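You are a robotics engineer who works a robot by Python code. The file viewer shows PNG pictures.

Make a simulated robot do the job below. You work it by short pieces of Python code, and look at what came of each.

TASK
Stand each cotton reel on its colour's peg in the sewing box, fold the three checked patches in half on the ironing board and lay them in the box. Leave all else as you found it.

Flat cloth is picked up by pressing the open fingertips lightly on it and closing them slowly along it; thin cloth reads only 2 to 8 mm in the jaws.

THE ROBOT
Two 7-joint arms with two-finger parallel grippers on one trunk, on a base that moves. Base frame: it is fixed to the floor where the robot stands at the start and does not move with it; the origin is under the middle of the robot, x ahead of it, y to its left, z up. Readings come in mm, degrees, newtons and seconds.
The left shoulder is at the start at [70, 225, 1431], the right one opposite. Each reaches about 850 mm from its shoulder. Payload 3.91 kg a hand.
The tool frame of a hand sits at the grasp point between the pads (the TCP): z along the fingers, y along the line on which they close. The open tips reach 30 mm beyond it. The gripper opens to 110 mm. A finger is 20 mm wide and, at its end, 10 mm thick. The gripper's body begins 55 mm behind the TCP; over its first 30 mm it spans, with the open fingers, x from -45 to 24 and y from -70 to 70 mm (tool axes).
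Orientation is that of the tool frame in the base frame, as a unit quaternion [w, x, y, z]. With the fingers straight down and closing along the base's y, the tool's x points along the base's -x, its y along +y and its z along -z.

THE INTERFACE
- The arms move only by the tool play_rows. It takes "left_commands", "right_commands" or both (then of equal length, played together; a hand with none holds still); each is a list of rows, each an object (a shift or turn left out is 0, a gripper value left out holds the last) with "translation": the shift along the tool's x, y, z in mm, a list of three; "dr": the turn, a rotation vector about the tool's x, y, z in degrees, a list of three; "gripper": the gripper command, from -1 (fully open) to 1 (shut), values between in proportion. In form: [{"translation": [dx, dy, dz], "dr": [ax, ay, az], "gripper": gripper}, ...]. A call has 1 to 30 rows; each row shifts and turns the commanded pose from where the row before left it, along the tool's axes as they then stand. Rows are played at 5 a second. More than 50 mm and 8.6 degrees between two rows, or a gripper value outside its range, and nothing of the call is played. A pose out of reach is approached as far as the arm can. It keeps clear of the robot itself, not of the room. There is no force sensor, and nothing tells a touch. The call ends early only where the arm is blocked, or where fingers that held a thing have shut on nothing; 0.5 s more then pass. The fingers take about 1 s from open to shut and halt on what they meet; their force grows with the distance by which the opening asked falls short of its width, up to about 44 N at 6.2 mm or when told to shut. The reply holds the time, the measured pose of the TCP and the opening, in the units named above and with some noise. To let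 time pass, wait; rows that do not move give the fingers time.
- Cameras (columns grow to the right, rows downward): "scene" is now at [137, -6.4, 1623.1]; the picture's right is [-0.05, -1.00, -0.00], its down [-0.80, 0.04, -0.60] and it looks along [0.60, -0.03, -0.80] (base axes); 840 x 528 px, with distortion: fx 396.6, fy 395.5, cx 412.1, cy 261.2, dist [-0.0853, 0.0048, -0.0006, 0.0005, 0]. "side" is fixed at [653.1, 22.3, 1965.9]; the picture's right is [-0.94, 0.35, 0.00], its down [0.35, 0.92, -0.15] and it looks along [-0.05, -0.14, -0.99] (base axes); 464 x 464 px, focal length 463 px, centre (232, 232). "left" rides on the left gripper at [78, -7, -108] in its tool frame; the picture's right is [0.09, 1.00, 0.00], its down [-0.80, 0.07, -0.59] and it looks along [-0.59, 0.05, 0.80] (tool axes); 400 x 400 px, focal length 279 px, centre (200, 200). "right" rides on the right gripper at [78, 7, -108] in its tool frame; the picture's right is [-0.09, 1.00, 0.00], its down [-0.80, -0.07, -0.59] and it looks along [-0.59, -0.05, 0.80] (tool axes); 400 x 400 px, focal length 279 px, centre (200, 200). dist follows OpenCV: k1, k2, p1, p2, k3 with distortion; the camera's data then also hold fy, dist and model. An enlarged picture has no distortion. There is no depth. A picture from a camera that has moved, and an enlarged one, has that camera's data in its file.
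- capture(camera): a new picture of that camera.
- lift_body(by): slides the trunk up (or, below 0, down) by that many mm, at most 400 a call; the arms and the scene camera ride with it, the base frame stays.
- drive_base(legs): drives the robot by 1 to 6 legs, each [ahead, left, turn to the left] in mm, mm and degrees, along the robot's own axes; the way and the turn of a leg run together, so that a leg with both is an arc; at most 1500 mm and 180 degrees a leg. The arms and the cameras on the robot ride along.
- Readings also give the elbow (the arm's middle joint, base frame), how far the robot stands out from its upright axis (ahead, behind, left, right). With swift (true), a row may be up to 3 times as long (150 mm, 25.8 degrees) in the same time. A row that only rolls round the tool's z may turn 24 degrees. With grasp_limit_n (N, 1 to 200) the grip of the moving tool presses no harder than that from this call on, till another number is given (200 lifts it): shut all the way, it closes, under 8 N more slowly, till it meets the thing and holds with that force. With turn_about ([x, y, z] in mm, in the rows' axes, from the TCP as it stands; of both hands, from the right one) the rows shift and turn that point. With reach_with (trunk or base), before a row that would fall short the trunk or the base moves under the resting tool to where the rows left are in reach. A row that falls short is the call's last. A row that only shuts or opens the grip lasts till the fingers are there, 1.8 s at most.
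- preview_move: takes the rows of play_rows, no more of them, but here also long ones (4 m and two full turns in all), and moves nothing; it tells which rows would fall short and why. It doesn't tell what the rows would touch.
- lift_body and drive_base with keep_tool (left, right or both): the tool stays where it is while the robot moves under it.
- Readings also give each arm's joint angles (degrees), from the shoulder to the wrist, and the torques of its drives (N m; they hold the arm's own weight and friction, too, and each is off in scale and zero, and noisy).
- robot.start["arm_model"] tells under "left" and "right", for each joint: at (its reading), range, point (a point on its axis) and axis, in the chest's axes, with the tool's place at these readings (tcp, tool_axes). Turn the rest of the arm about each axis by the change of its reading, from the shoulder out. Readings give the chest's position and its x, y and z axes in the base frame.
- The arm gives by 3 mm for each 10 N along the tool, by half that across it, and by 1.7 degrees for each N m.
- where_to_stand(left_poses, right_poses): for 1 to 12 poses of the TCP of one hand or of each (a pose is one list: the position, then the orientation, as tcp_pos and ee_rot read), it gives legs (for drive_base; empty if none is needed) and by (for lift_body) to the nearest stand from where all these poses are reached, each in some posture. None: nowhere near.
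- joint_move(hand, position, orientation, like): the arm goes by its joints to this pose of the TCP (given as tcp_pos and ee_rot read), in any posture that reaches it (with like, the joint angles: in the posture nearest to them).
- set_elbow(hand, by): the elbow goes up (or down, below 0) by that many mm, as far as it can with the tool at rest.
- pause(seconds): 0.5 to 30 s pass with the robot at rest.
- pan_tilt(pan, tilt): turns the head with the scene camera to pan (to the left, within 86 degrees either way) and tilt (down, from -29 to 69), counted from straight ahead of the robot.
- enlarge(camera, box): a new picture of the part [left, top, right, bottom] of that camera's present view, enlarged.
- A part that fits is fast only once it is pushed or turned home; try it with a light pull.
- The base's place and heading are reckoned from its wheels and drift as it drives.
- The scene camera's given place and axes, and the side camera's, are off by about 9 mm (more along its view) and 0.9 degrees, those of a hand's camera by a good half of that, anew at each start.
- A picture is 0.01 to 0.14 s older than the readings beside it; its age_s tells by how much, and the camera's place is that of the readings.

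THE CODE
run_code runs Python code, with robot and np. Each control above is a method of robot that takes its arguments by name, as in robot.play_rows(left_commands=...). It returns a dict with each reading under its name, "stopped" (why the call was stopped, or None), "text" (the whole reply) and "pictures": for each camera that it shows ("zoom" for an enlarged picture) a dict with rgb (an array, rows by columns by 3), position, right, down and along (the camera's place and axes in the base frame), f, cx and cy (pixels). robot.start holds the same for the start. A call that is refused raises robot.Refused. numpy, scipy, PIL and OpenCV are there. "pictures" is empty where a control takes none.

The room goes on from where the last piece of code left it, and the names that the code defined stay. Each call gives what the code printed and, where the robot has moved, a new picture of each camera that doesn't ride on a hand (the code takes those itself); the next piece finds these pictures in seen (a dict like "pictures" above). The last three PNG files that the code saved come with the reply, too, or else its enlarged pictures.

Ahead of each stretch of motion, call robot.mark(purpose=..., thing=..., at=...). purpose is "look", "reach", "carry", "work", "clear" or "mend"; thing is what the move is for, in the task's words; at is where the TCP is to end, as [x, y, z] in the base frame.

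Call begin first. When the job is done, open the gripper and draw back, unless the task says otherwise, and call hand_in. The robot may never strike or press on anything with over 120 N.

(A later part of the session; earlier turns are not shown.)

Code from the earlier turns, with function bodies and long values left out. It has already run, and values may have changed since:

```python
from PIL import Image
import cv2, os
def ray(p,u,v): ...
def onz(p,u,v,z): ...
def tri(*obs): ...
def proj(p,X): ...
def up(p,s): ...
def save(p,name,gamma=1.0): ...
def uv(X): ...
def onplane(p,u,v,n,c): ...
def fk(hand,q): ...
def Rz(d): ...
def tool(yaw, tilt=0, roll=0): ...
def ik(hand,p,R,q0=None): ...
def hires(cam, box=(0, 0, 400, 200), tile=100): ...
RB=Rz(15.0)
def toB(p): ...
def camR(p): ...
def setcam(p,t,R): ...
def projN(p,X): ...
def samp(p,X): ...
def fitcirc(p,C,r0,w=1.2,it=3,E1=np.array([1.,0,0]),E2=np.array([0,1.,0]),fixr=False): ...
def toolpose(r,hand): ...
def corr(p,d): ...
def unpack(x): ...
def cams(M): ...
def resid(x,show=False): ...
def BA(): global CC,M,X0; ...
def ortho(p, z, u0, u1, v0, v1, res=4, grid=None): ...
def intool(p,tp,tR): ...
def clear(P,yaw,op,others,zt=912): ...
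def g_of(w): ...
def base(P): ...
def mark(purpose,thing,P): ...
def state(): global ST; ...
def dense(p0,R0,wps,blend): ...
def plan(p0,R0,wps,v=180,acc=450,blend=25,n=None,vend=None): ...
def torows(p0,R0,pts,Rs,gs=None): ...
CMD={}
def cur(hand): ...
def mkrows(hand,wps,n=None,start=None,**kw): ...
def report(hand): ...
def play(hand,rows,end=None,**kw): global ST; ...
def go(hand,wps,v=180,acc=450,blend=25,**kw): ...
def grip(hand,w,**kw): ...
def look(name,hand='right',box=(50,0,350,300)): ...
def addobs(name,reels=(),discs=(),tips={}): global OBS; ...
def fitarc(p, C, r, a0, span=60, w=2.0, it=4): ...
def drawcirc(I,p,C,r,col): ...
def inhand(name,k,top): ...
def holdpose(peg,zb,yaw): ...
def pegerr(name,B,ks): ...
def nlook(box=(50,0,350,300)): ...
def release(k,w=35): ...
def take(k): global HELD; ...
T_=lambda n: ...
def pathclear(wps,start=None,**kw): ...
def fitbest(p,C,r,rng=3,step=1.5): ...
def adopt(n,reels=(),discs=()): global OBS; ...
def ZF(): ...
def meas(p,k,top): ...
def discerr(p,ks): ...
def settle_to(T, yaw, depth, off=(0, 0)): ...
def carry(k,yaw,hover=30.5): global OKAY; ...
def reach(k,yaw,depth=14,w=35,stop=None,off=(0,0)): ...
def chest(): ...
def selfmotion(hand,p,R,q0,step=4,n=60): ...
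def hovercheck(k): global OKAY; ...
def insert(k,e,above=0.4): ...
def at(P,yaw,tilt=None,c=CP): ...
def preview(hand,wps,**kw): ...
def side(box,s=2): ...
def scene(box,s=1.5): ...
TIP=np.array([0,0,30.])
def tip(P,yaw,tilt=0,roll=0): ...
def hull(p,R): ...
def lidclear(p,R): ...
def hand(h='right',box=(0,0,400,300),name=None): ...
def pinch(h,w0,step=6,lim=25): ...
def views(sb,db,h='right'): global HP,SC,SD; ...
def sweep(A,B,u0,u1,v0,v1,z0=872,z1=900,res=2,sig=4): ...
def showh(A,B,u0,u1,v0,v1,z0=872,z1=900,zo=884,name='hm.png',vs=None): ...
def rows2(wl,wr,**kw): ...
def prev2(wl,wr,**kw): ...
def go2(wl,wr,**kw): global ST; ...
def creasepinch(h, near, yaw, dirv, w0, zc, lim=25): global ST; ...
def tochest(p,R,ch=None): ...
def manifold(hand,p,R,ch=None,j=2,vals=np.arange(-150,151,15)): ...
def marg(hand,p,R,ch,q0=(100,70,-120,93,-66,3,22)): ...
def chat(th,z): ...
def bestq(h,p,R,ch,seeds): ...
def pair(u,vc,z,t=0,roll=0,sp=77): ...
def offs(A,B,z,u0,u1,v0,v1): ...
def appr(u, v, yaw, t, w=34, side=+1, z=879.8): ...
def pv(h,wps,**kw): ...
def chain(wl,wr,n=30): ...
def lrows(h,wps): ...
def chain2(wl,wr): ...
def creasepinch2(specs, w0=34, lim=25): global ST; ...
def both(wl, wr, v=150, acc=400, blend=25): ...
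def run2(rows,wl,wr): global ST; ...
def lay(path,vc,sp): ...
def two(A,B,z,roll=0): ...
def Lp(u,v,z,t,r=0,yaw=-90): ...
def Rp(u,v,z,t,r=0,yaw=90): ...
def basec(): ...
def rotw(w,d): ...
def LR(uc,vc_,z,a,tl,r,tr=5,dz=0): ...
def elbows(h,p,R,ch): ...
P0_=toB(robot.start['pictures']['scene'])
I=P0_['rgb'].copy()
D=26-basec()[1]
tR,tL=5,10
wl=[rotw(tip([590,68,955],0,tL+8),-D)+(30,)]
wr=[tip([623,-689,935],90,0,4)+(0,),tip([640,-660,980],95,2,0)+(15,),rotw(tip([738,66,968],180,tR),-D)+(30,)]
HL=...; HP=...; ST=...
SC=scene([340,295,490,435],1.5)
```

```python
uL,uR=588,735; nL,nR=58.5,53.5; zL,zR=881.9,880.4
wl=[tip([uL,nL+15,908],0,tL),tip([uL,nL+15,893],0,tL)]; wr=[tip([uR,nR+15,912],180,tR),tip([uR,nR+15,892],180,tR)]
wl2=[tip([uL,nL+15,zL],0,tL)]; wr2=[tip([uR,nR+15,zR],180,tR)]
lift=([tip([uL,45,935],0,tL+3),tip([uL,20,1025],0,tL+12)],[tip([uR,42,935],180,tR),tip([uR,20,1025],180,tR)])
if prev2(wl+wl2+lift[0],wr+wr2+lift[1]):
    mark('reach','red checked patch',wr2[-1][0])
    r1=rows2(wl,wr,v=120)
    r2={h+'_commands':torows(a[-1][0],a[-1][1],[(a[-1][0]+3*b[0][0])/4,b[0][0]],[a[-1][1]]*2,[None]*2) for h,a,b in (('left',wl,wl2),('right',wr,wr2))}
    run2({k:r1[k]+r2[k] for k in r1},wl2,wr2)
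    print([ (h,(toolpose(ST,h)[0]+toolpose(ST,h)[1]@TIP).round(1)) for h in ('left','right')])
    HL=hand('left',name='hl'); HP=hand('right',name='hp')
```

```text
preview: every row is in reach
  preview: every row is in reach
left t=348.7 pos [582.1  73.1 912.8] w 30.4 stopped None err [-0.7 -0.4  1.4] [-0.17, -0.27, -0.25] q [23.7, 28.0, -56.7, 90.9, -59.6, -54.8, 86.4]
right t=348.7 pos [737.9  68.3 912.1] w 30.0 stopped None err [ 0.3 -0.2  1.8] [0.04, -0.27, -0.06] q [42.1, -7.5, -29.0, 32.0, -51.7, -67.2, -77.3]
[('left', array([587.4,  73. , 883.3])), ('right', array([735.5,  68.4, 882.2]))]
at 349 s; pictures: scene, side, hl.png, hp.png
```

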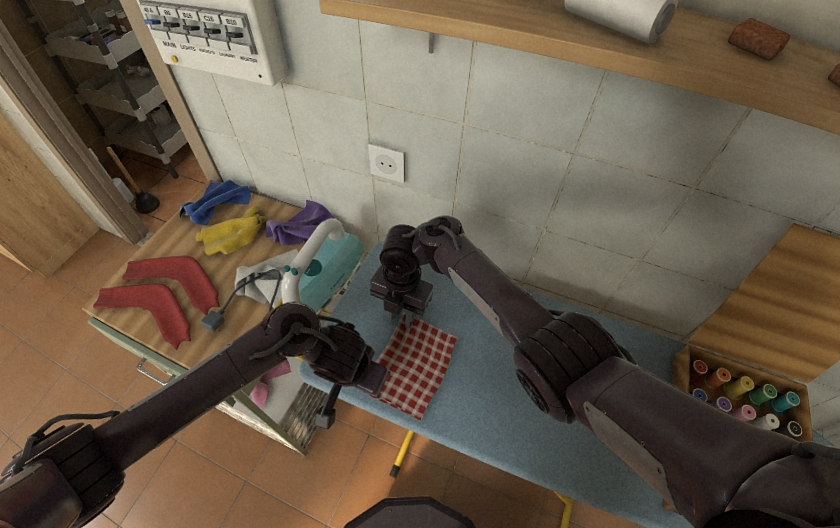

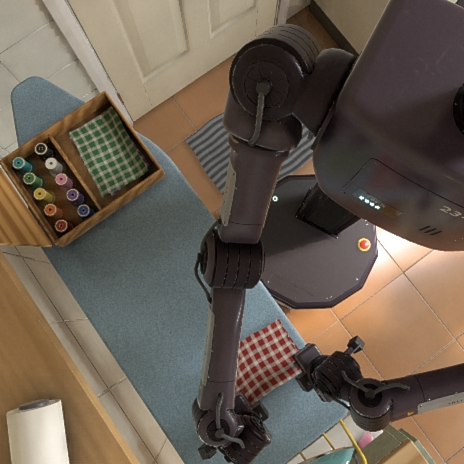

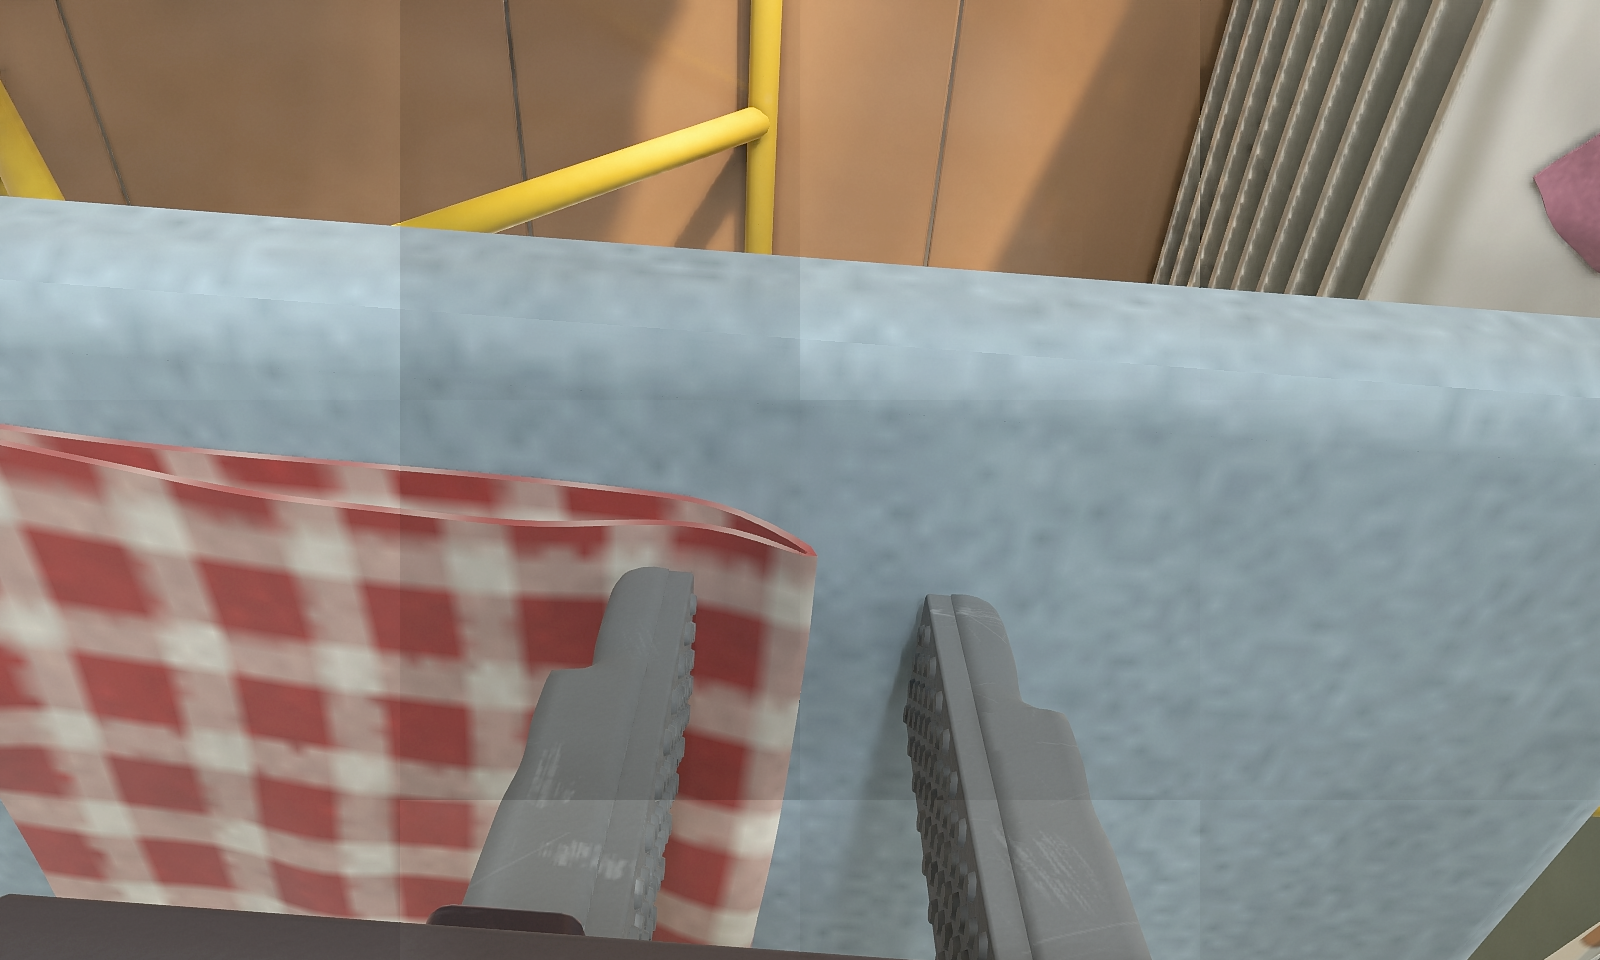

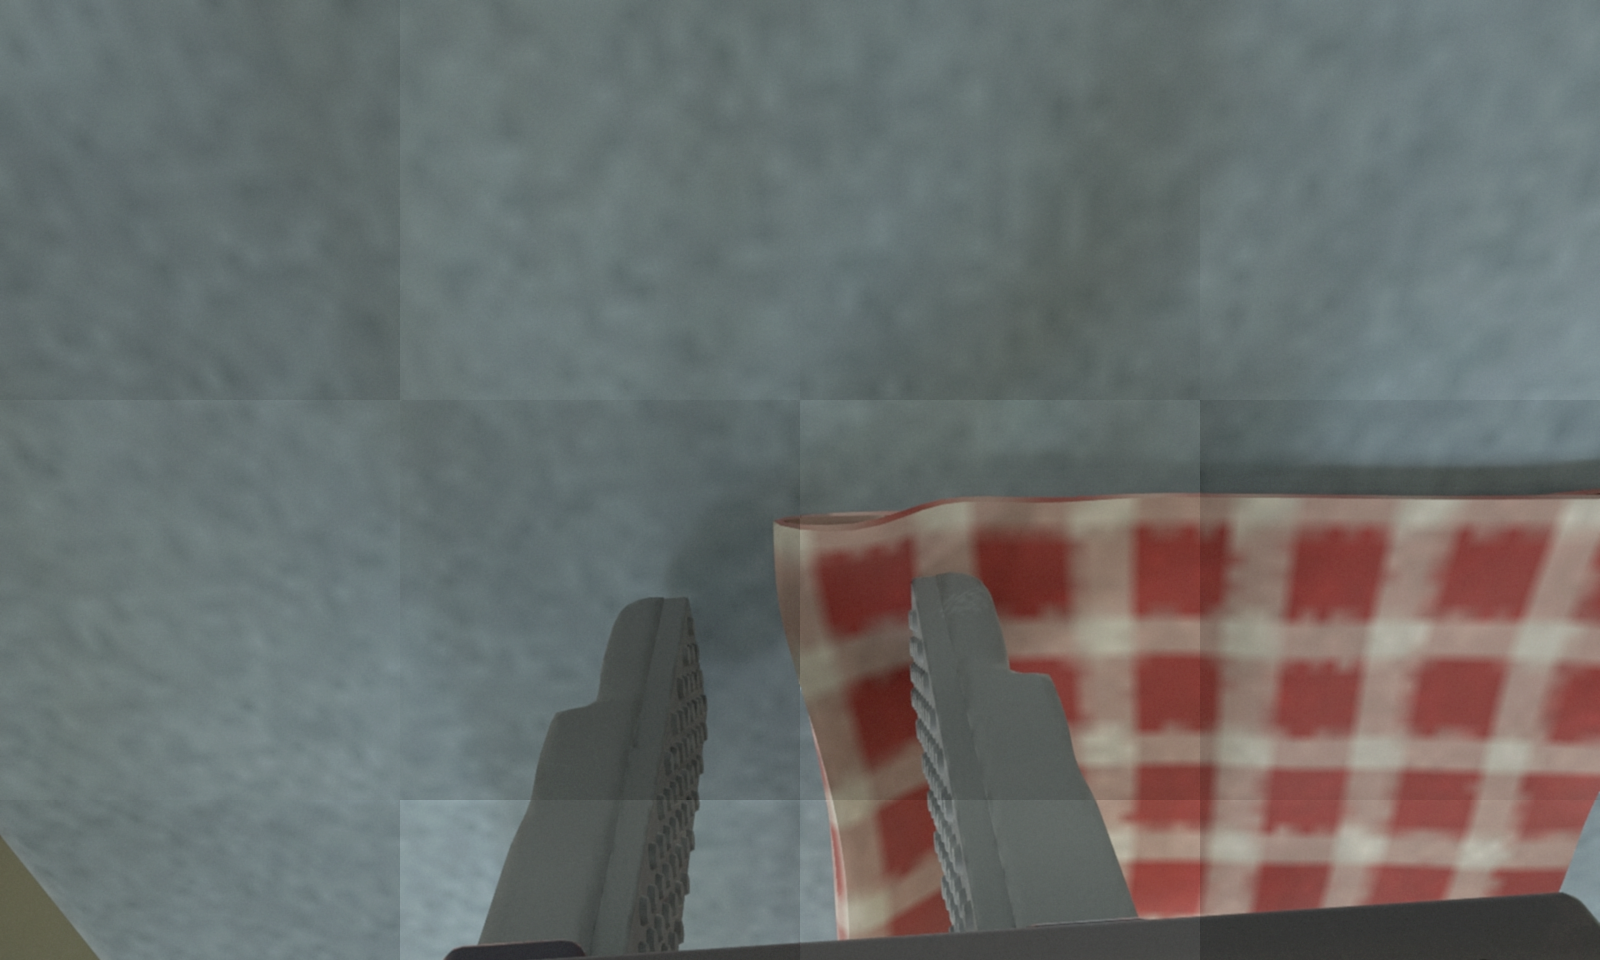

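```python
creasepinch2({'left':((uL,nL),(0,1),0,tL,zL),'right':((uR,nR),(0,1),180,tR,zR)},w0=30)
HL=hand('left',name='hl'); HP=hand('right',name='hp')
if ST['left_width']>1.5 and ST['right_width']>1.5 and not ST['stopped']:
    wl,wr=lift
    mark('carry','red checked patch',wr[-1][0])
    if run2(both(wl,wr,v=160),wl,wr):
        e=RB.T@np.array(ST['right_elbow']); print('right elbow',e)
        Db=-33.5-basec()[1]
        mark('carry','red checked patch',rotw(wr[-1],Db)[0])
        ST=robot.drive_base(legs=[[0,0,float(Db)]]); CMD.clear(); print(ST['stopped'],basec()); report('left'); report('right')
        SCb=scene([370,210,550,360],1.5); save(SCb,'sc.png',0.8)
```

```text
left t=351.3 pos [583.1  60.4 913.5] w 2.3 stopped None err [0.3 0.9 2.1] [-0.01, -0.53, 0.12] q [23.4, 26.5, -57.2, 90.9, -59.4, -56.5, 87.2]
right t=351.3 pos [737.   57.5 914.1] w 2.3 stopped None err [-0.6  3.   3.8] [0.44, 0.03, 0.28] q [40.0, -5.6, -28.0, 36.2, -55.5, -68.1, -74.9]
rows 7 tip distance 147.0 147.4
  preview: every row is in reach
left t=355.5 pos [ 576.8   20.3 1053.2] w 2.3 stopped None err [0.  0.3 0.4] [-0.23, 0.05, 0.06] q [38.3, 29.7, -65.4, 116.7, -83.9, -57.2, 128.4]
right t=355.5 pos [ 736.5   19.1 1055.5] w 2.3 stopped None err [-1.1 -0.9  0.6] [0.11, 0.19, 0.07] q [88.3, 12.8, -111.2, 73.4, -68.6, 9.4, -1.0]
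right elbow [ 711.6 -249.7 1423. ]
None (array([ 263.7, -173.9,    0. ]), -33.4)
left t=359.0 pos [ 584.6 -355.7 1053.1] w 2.3 stopped None q [38.3, 29.6, -65.4, 116.7, -84.0, -57.3, 128.6]
right t=359.0 pos [ 662.  -495.9 1055.5] w 2.3 stopped None q [88.3, 12.8, -111.2, 73.4, -68.6, 9.4, -1.0]
at 360 s; pictures: scene, side, hl.png, hp.png, sc.png
```

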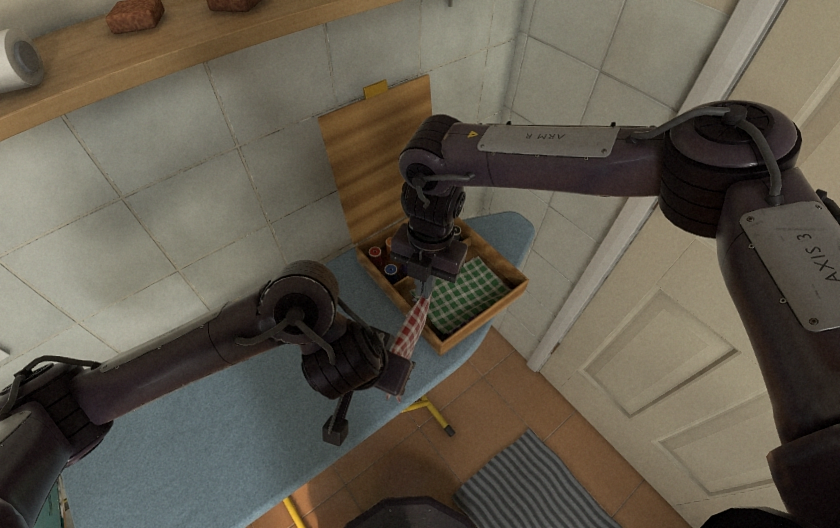

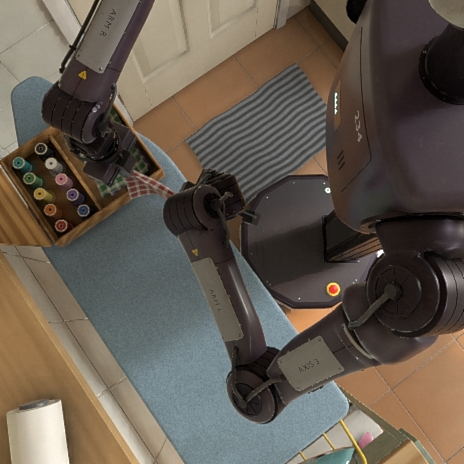

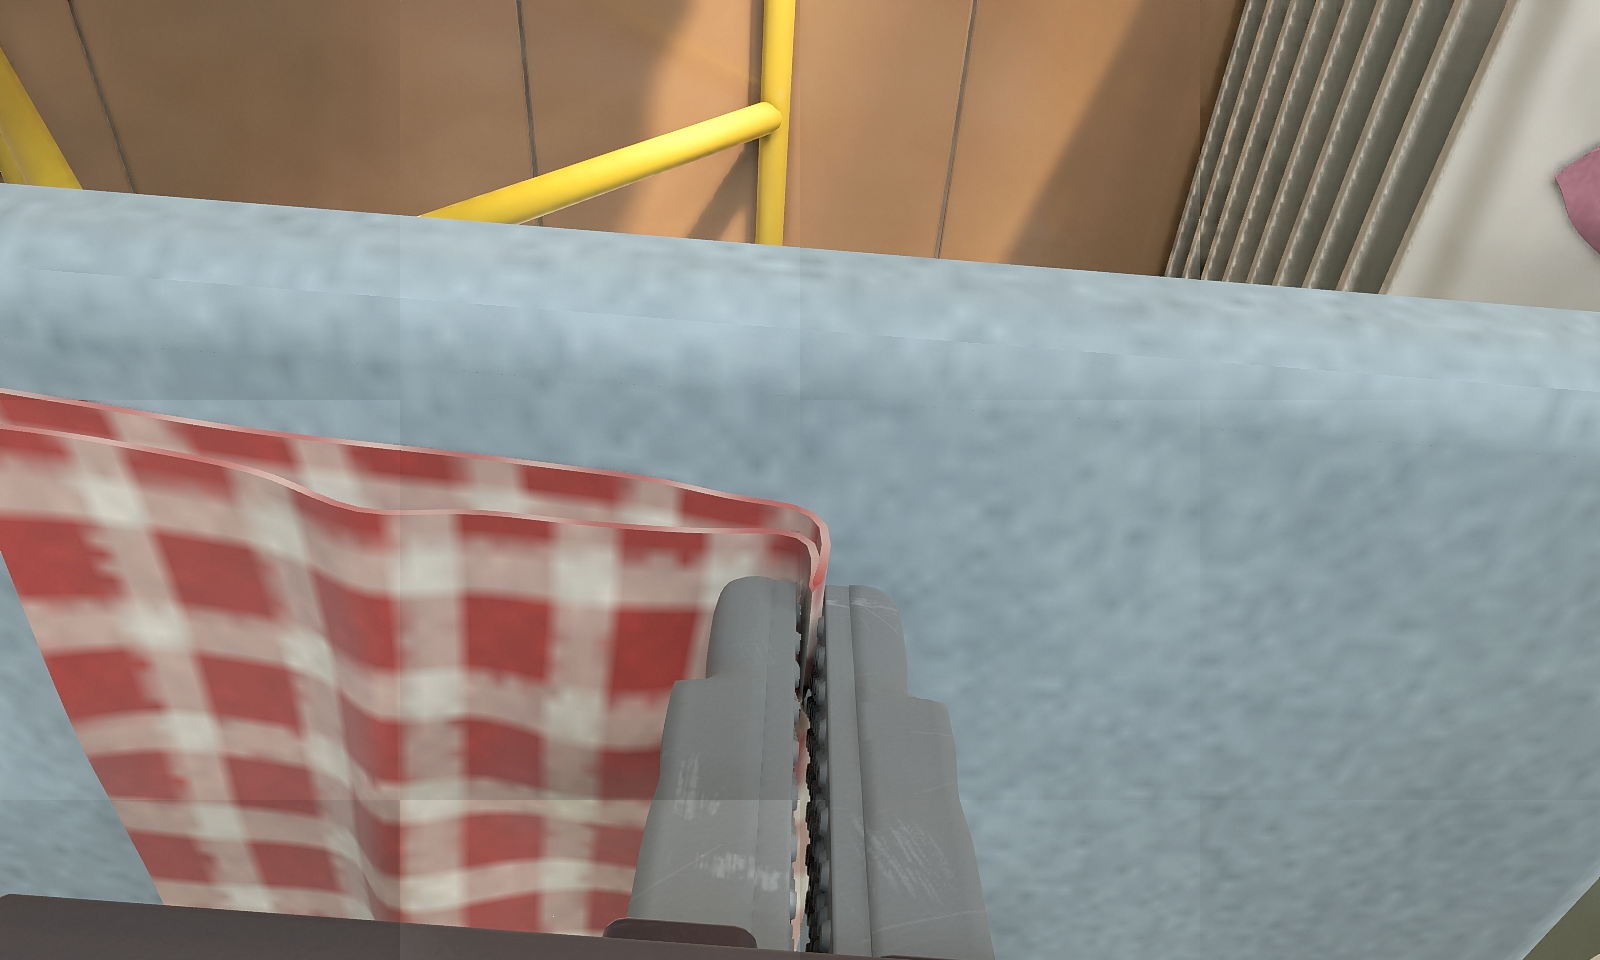

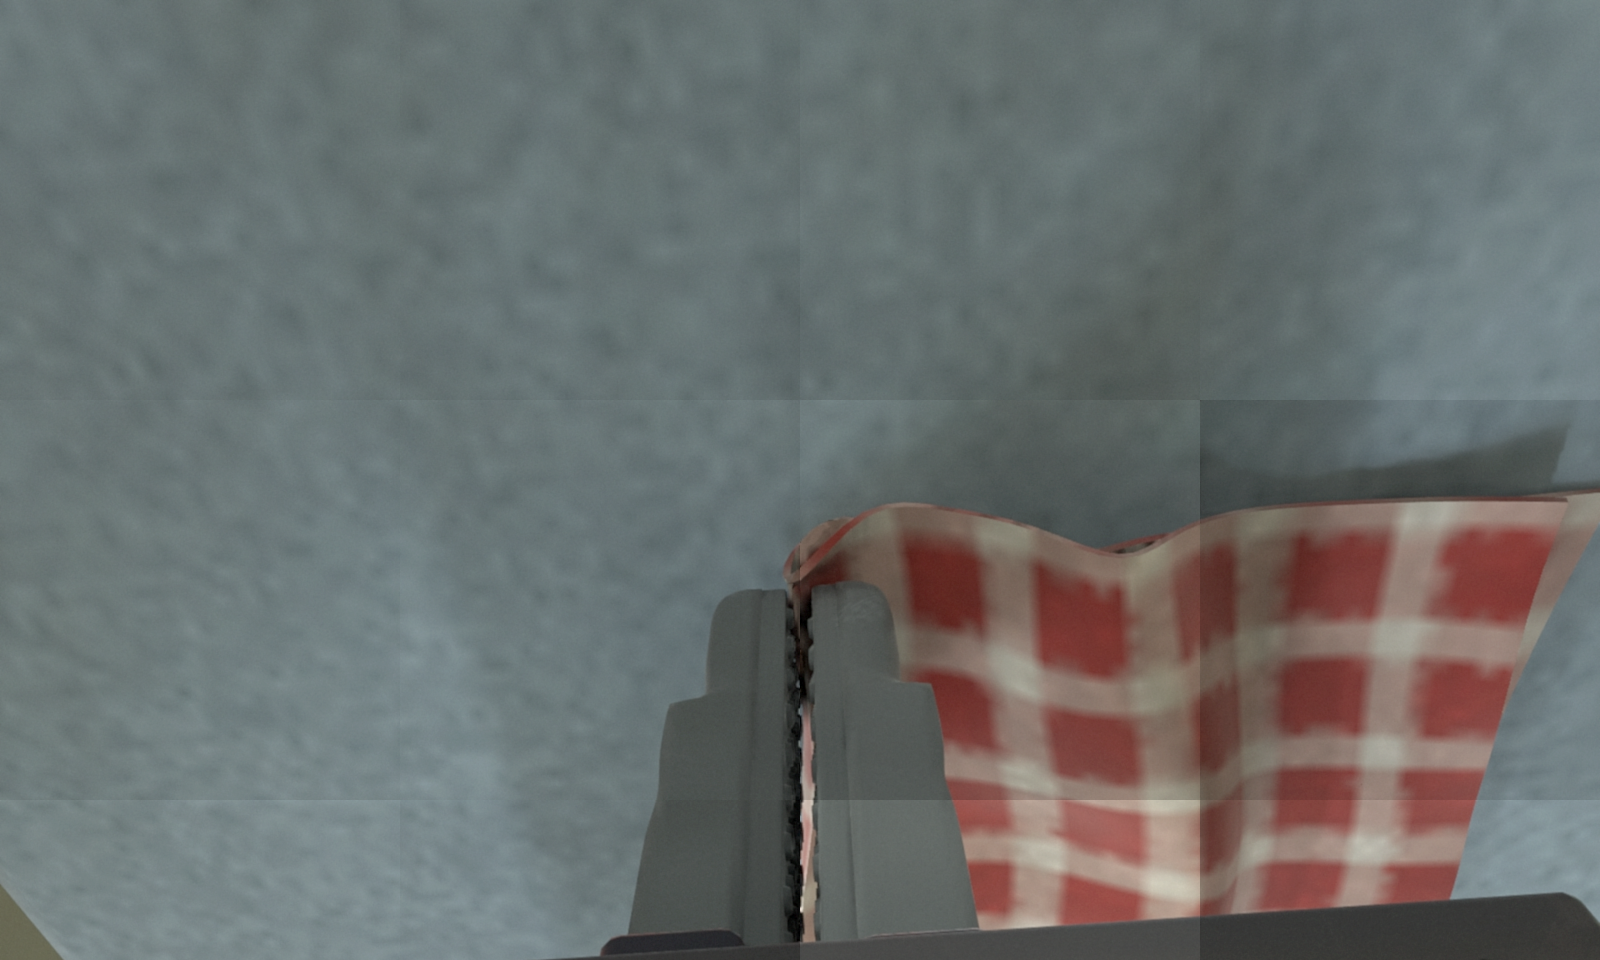

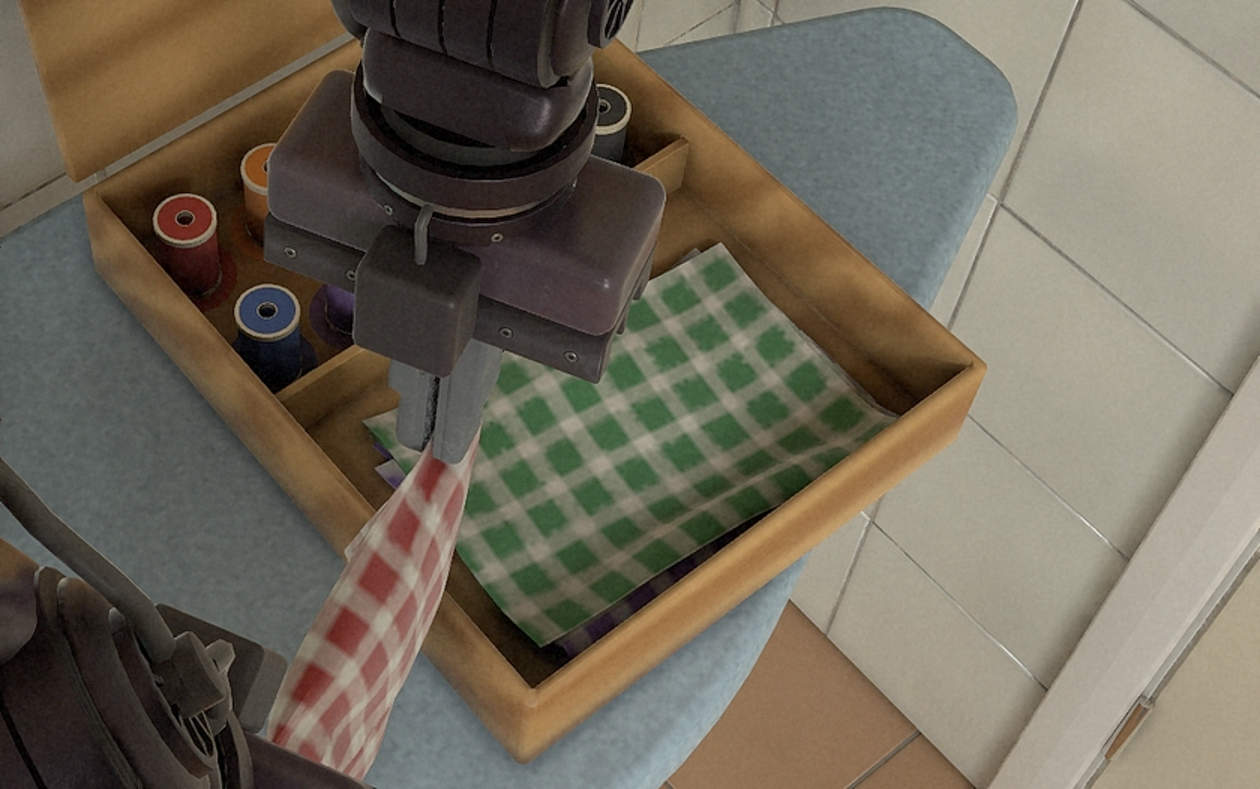

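```python
a1=onz(SCb,972,364,934); a2=onz(SCb,534,689,934); print(a1,a2)
pl=cur('left')[0]+cur('left')[1]@TIP; pr=cur('right')[0]+cur('right')[1]@TIP; d=pl-pr; print(pl,pr,np.linalg.norm(d),-np.degrees(np.arctan2(d[0],d[1])))
sp=np.linalg.norm(d)/2; m=(pl+pr)/2; vc=-611
path=[(m[0]+25,m[1]-2,1064,26,26,-3),(715,-500,1066,13,27,-10),(768,vc+10,1056,2,26,-20),(780,vc,1040,0,25,-22),(772,vc,1022,0,24,-22)]
path2=[(735,vc,1003,0,22,-18),(690,vc,978,0,18,-14),(657,vc,945,0,14,-12),(643,vc,917,0,12,-10),(638,vc,899,0,11,-10)]
W=[LR(*q) for q in path+path2]; wl=[w[0] for w in W]; wr=[w[1] for w in W]
rows=both(wl,wr,v=150,blend=20); print(robot.preview_move(**rows)['text']); print(pathclear(wr),pathclear(wl,start=cur('left')))
HL=hand('left',name='hl'); HP=hand('right',name='hp')
```

```text
[ 603.3 -724.6  934. ] [ 597.4 -493.   934. ]
[ 590.  -365.6 1025.3] [ 660.7 -493.6 1025.6] 146.1959038383046 28.91661075547141
rows 17 tip distance 145.2 146.5
every row is in reach
119.4 113.1
at 360 s; pictures: scene, side, hl.png, hp.png
```

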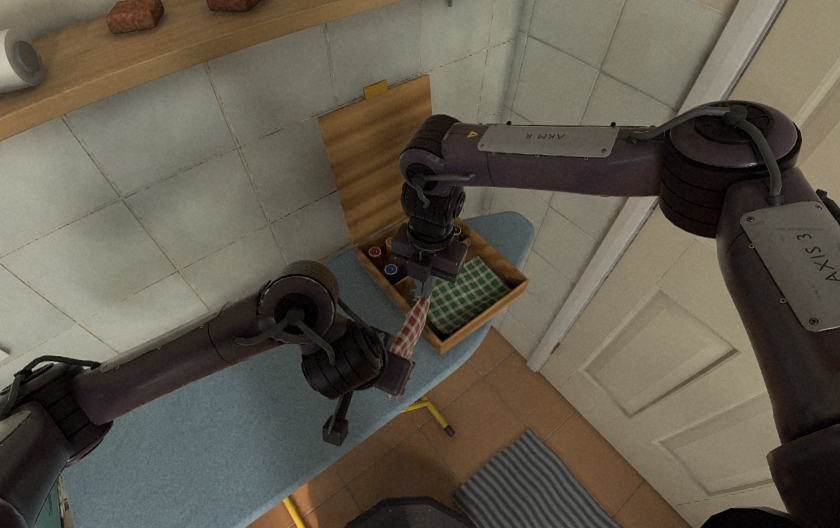

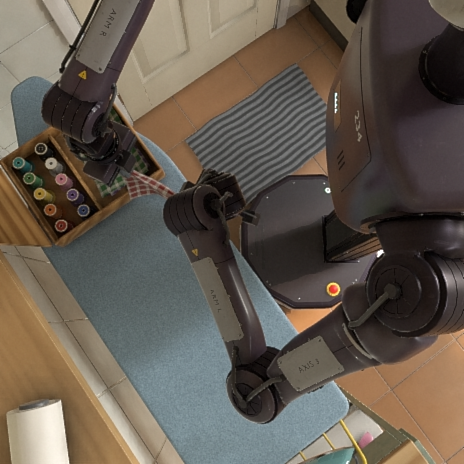

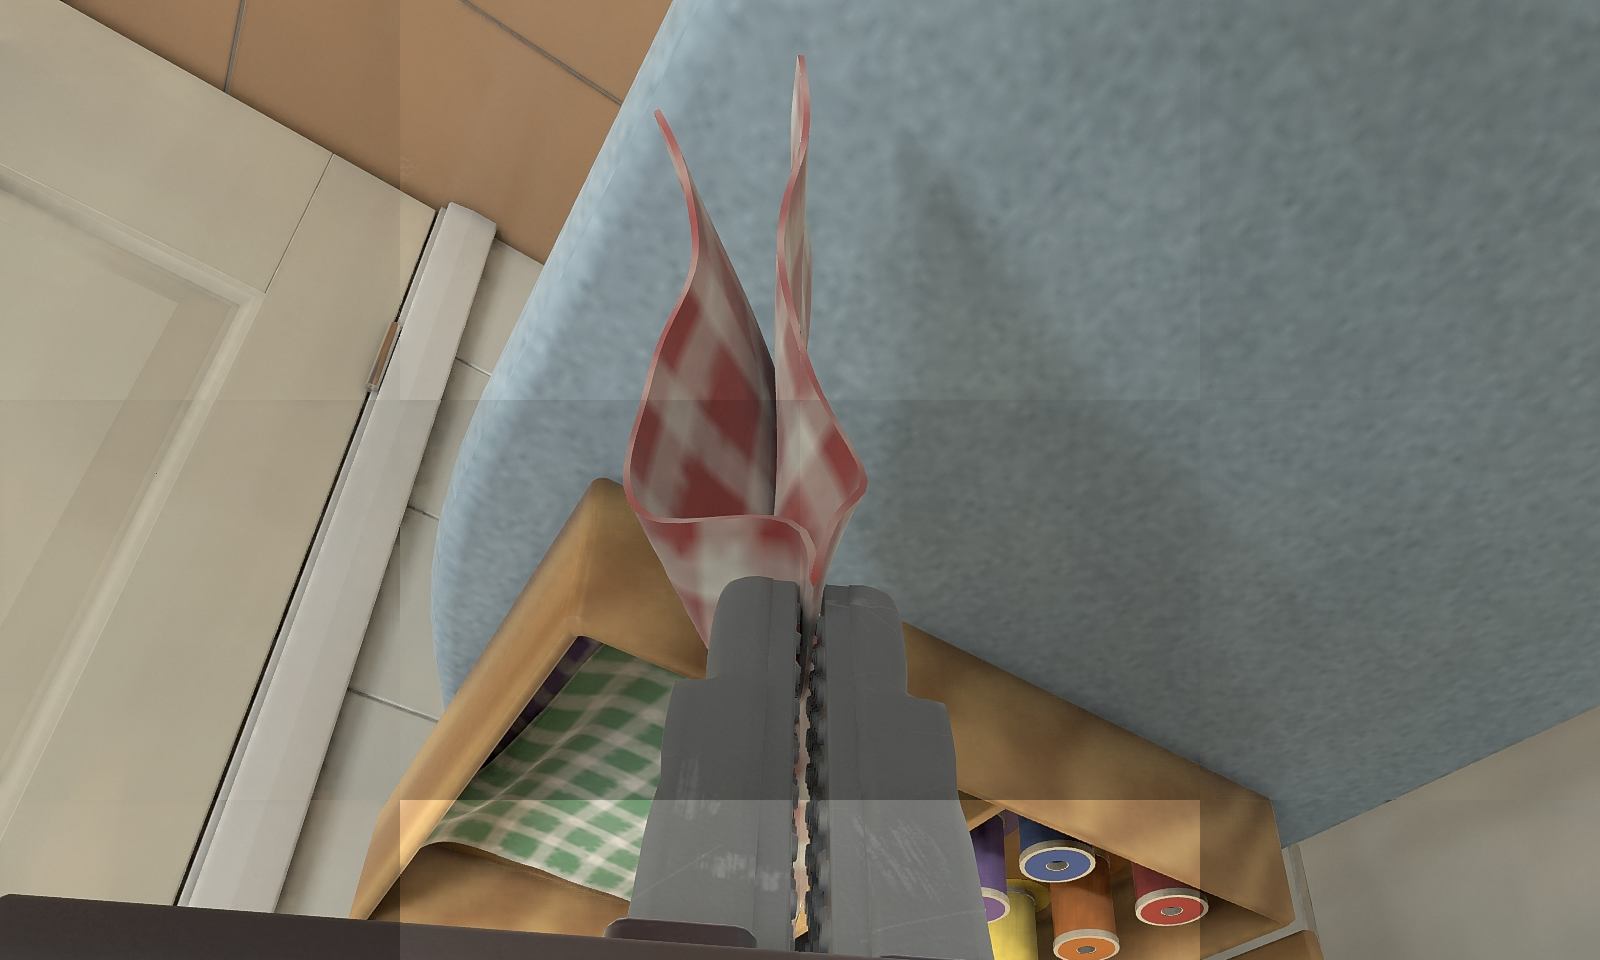

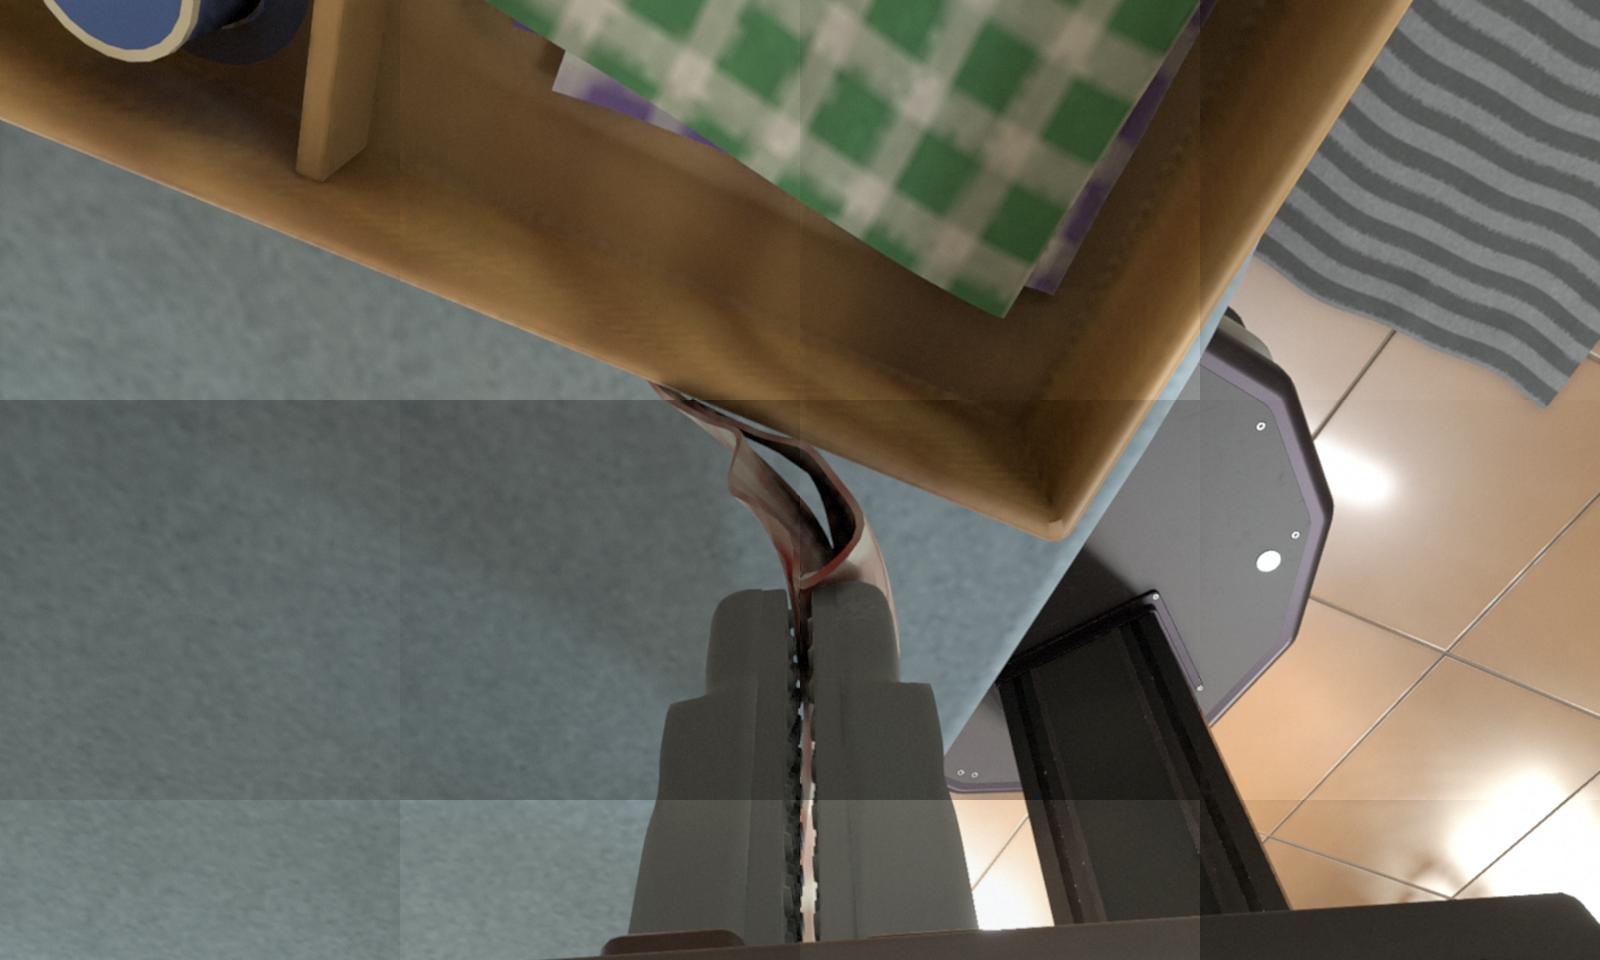

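```python
vc=-612
path=[(m[0]+25,m[1]-2,1064,26,26,-3),(715,-500,1066,13,27,-10),(772,vc+10,1056,2,26,-20),(788,vc,1040,0,25,-23),(778,vc,1020,0,24,-23)]
path2=[(737,vc,1001,0,22,-18),(692,vc,976,0,18,-14),(658,vc,942,0,14,-13),(644,vc,915,0,12,-13),(638,vc,899,0,11,-13)]
W=[LR(*q) for q in path+path2]; wl=[w[0] for w in W]; wr=[w[1] for w in W]
mark('carry','red checked patch',wr[-1][0])
if run2(both(wl,wr,v=125,acc=350,blend=20),wl,wr):
    HL=hand('left',name='hl'); HP=hand('right',name='hp'); SD=side([20,85,170,225],2); save(SD,'sd.png',0.8)
```

```text
rows 21 tip distance 145.1 146.5
  preview: every row is in reach
left t=364.5 pos [ 630.4 -534.8  928.4] w 2.3 stopped None err [-1.  -1.6  0.7] [-0.06, -0.29, -0.08] q [53.3, -5.0, -85.4, 51.0, -52.5, -42.8, 69.9]
right t=364.5 pos [ 631.4 -688.4  928.5] w 2.3 stopped None err [ 0.1 -0.6  0.4] [0.23, -0.24, 0.17] q [70.5, 29.5, -109.2, 54.0, -43.8, 8.4, -5.0]
at 365 s; pictures: scene, side, hl.png, hp.png, sd.png
```

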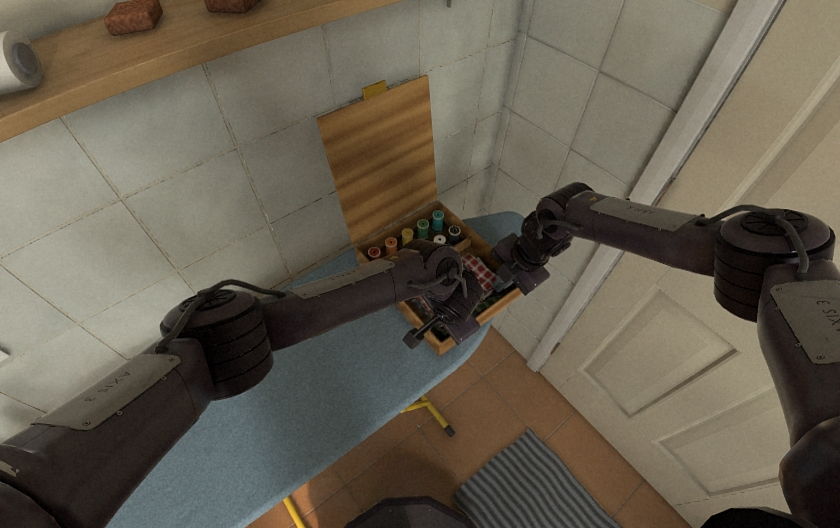

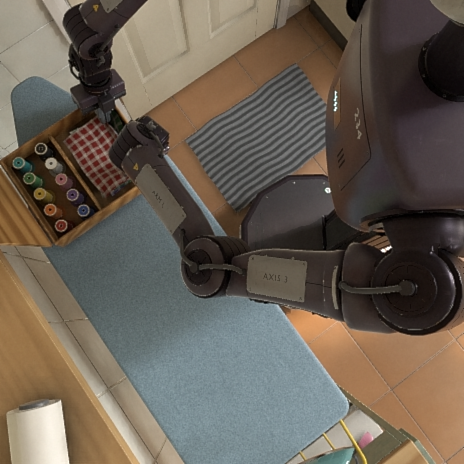

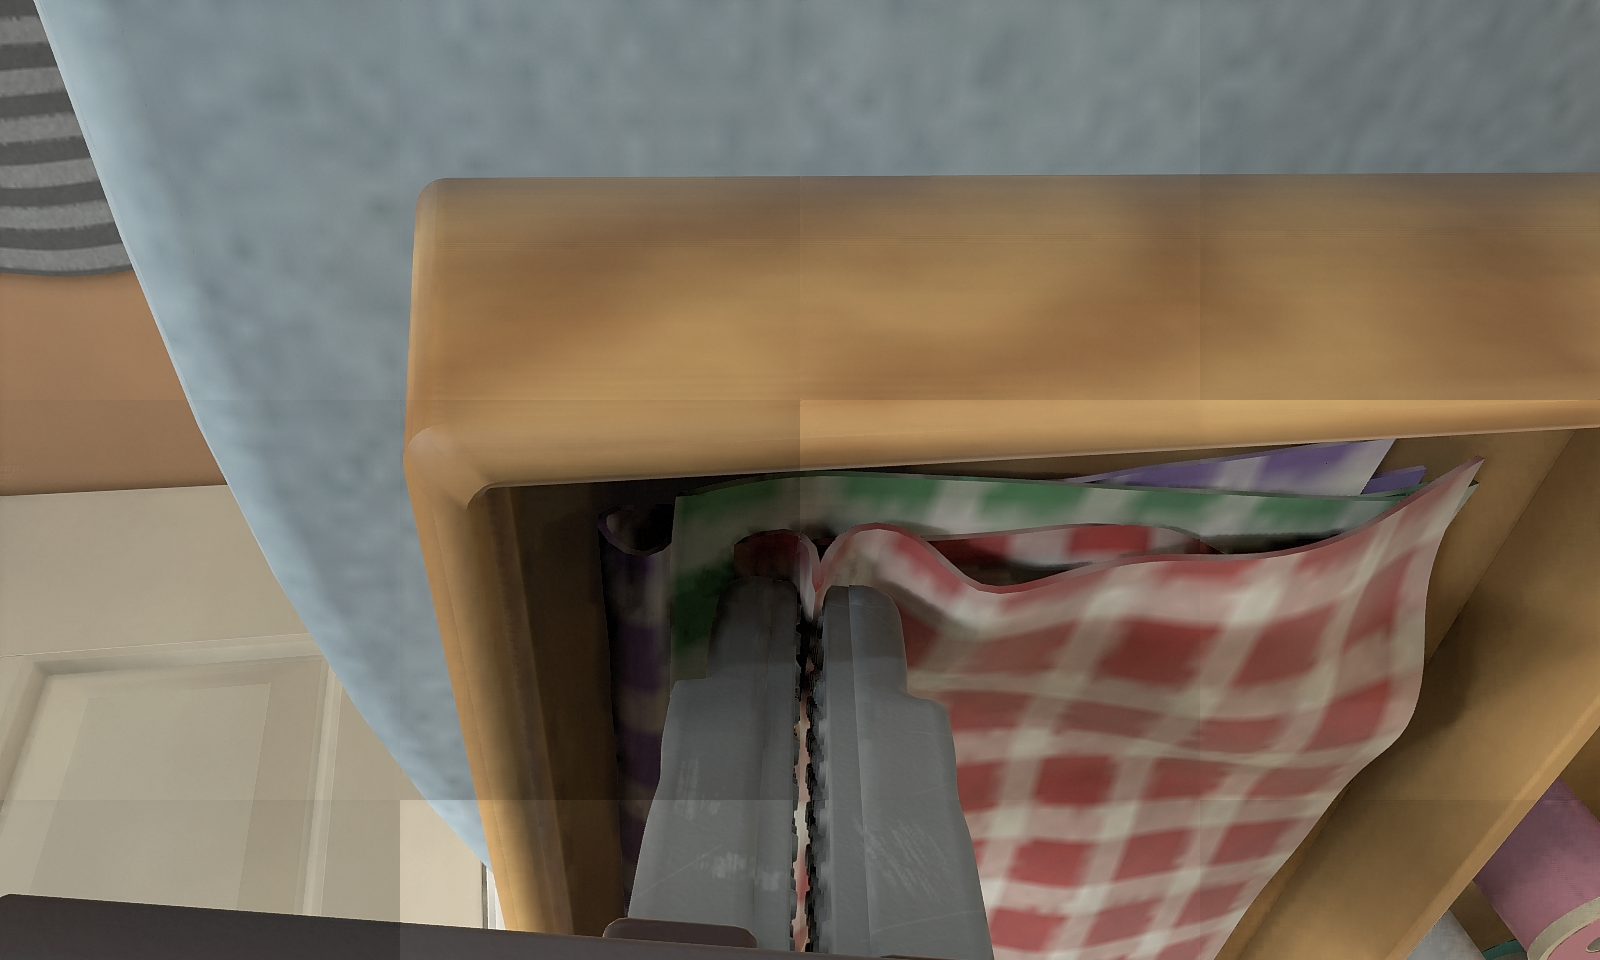

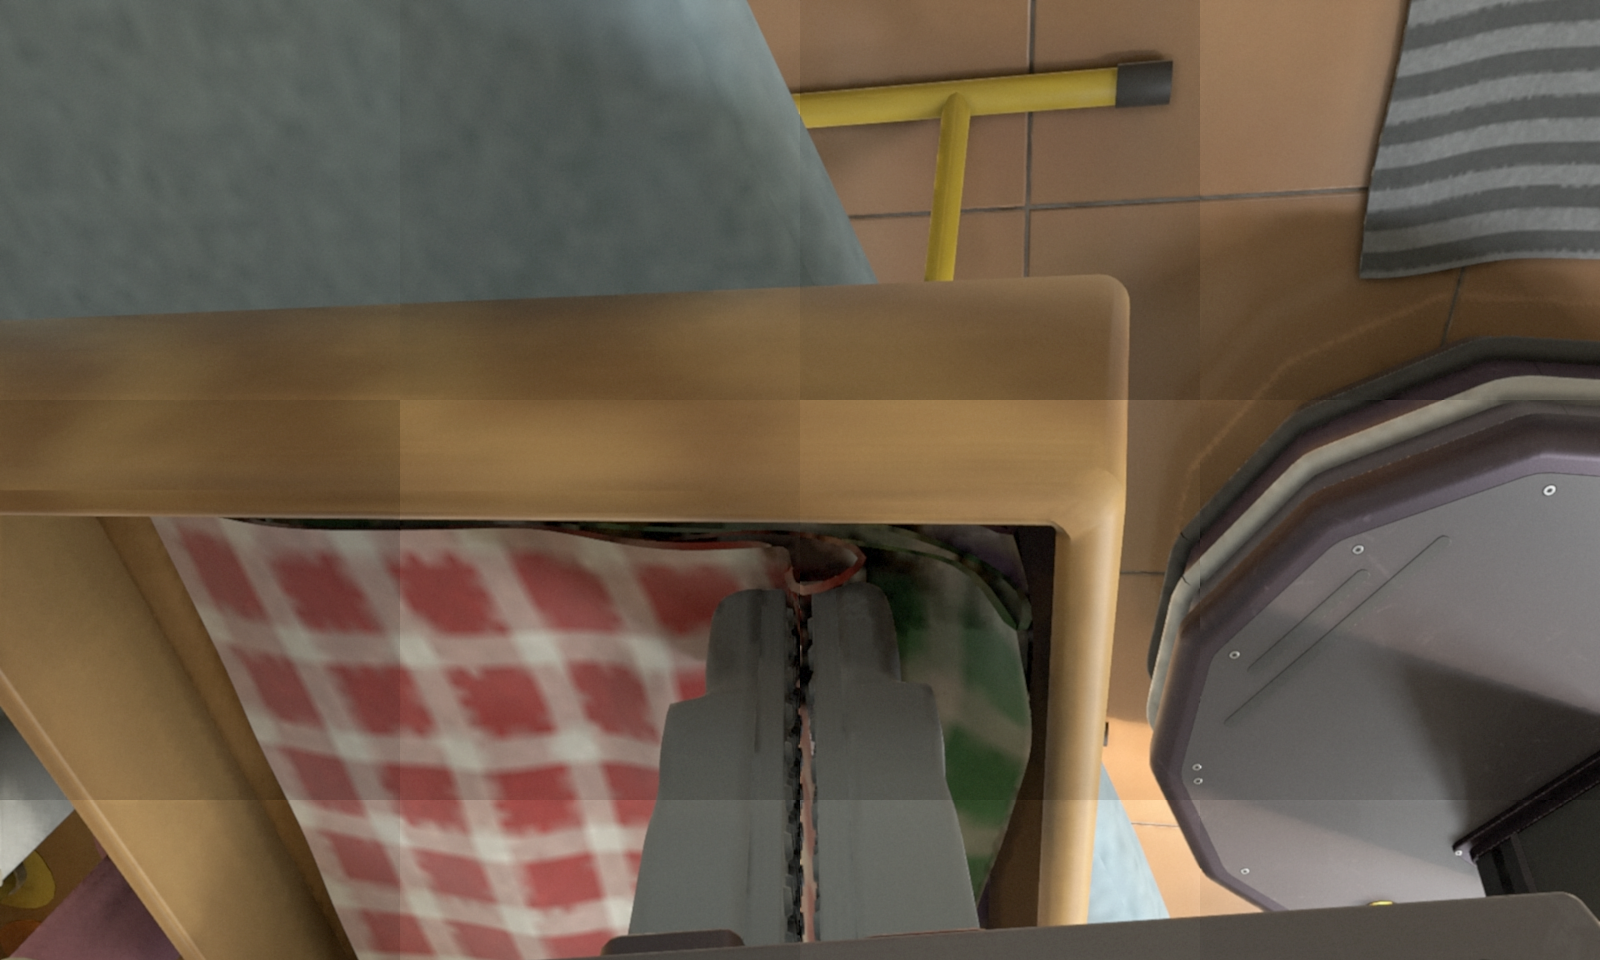

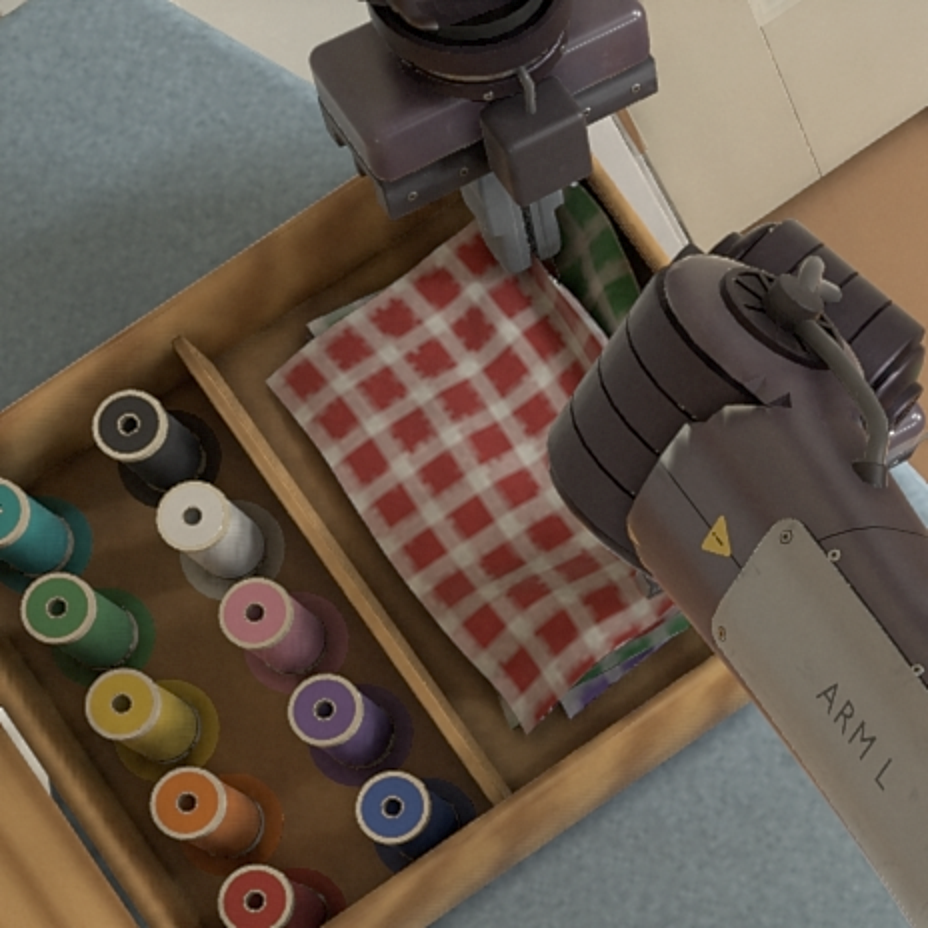

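```python
Z=robot.enlarge(camera='left',box=[215,95,385,190])['pictures']['zoom']
Image.fromarray((255*(Z['rgb']/255.)**0.55).astype(np.uint8)).resize((1200,int(1200*Z['rgb'].shape[0]/Z['rgb'].shape[1]))).save('zl.png')
Z2=robot.enlarge(camera='right',box=[30,110,230,200])['pictures']['zoom']
Image.fromarray((255*(Z2['rgb']/255.)**0.55).astype(np.uint8)).resize((1200,int(1200*Z2['rgb'].shape[0]/Z2['rgb'].shape[1]))).save('zr.png')
SC=scene([395,270,475,345],1.5); save(SC,'sc.png',0.6)
for q in [(1210,550),(1160,526),(1480,457),(735,545)]: print(q,onz(HL,*q,893),onz(HL,*q,900))
```

```text
(1210, 550) [ 701.5 -530.4  893. ] [ 695.9 -525.1  900. ]
(1160, 526) [ 691.6 -525.6  893. ] [ 686.5 -520.5  900. ]
(1480, 457) [ 740.4 -516.4  893. ] [ 732.6 -511.9  900. ]
(735, 545) [ 629.  -524.9  893. ] [ 627.6 -519.9  900. ]
at 365 s; pictures: zl.png, zr.png, sc.png
```

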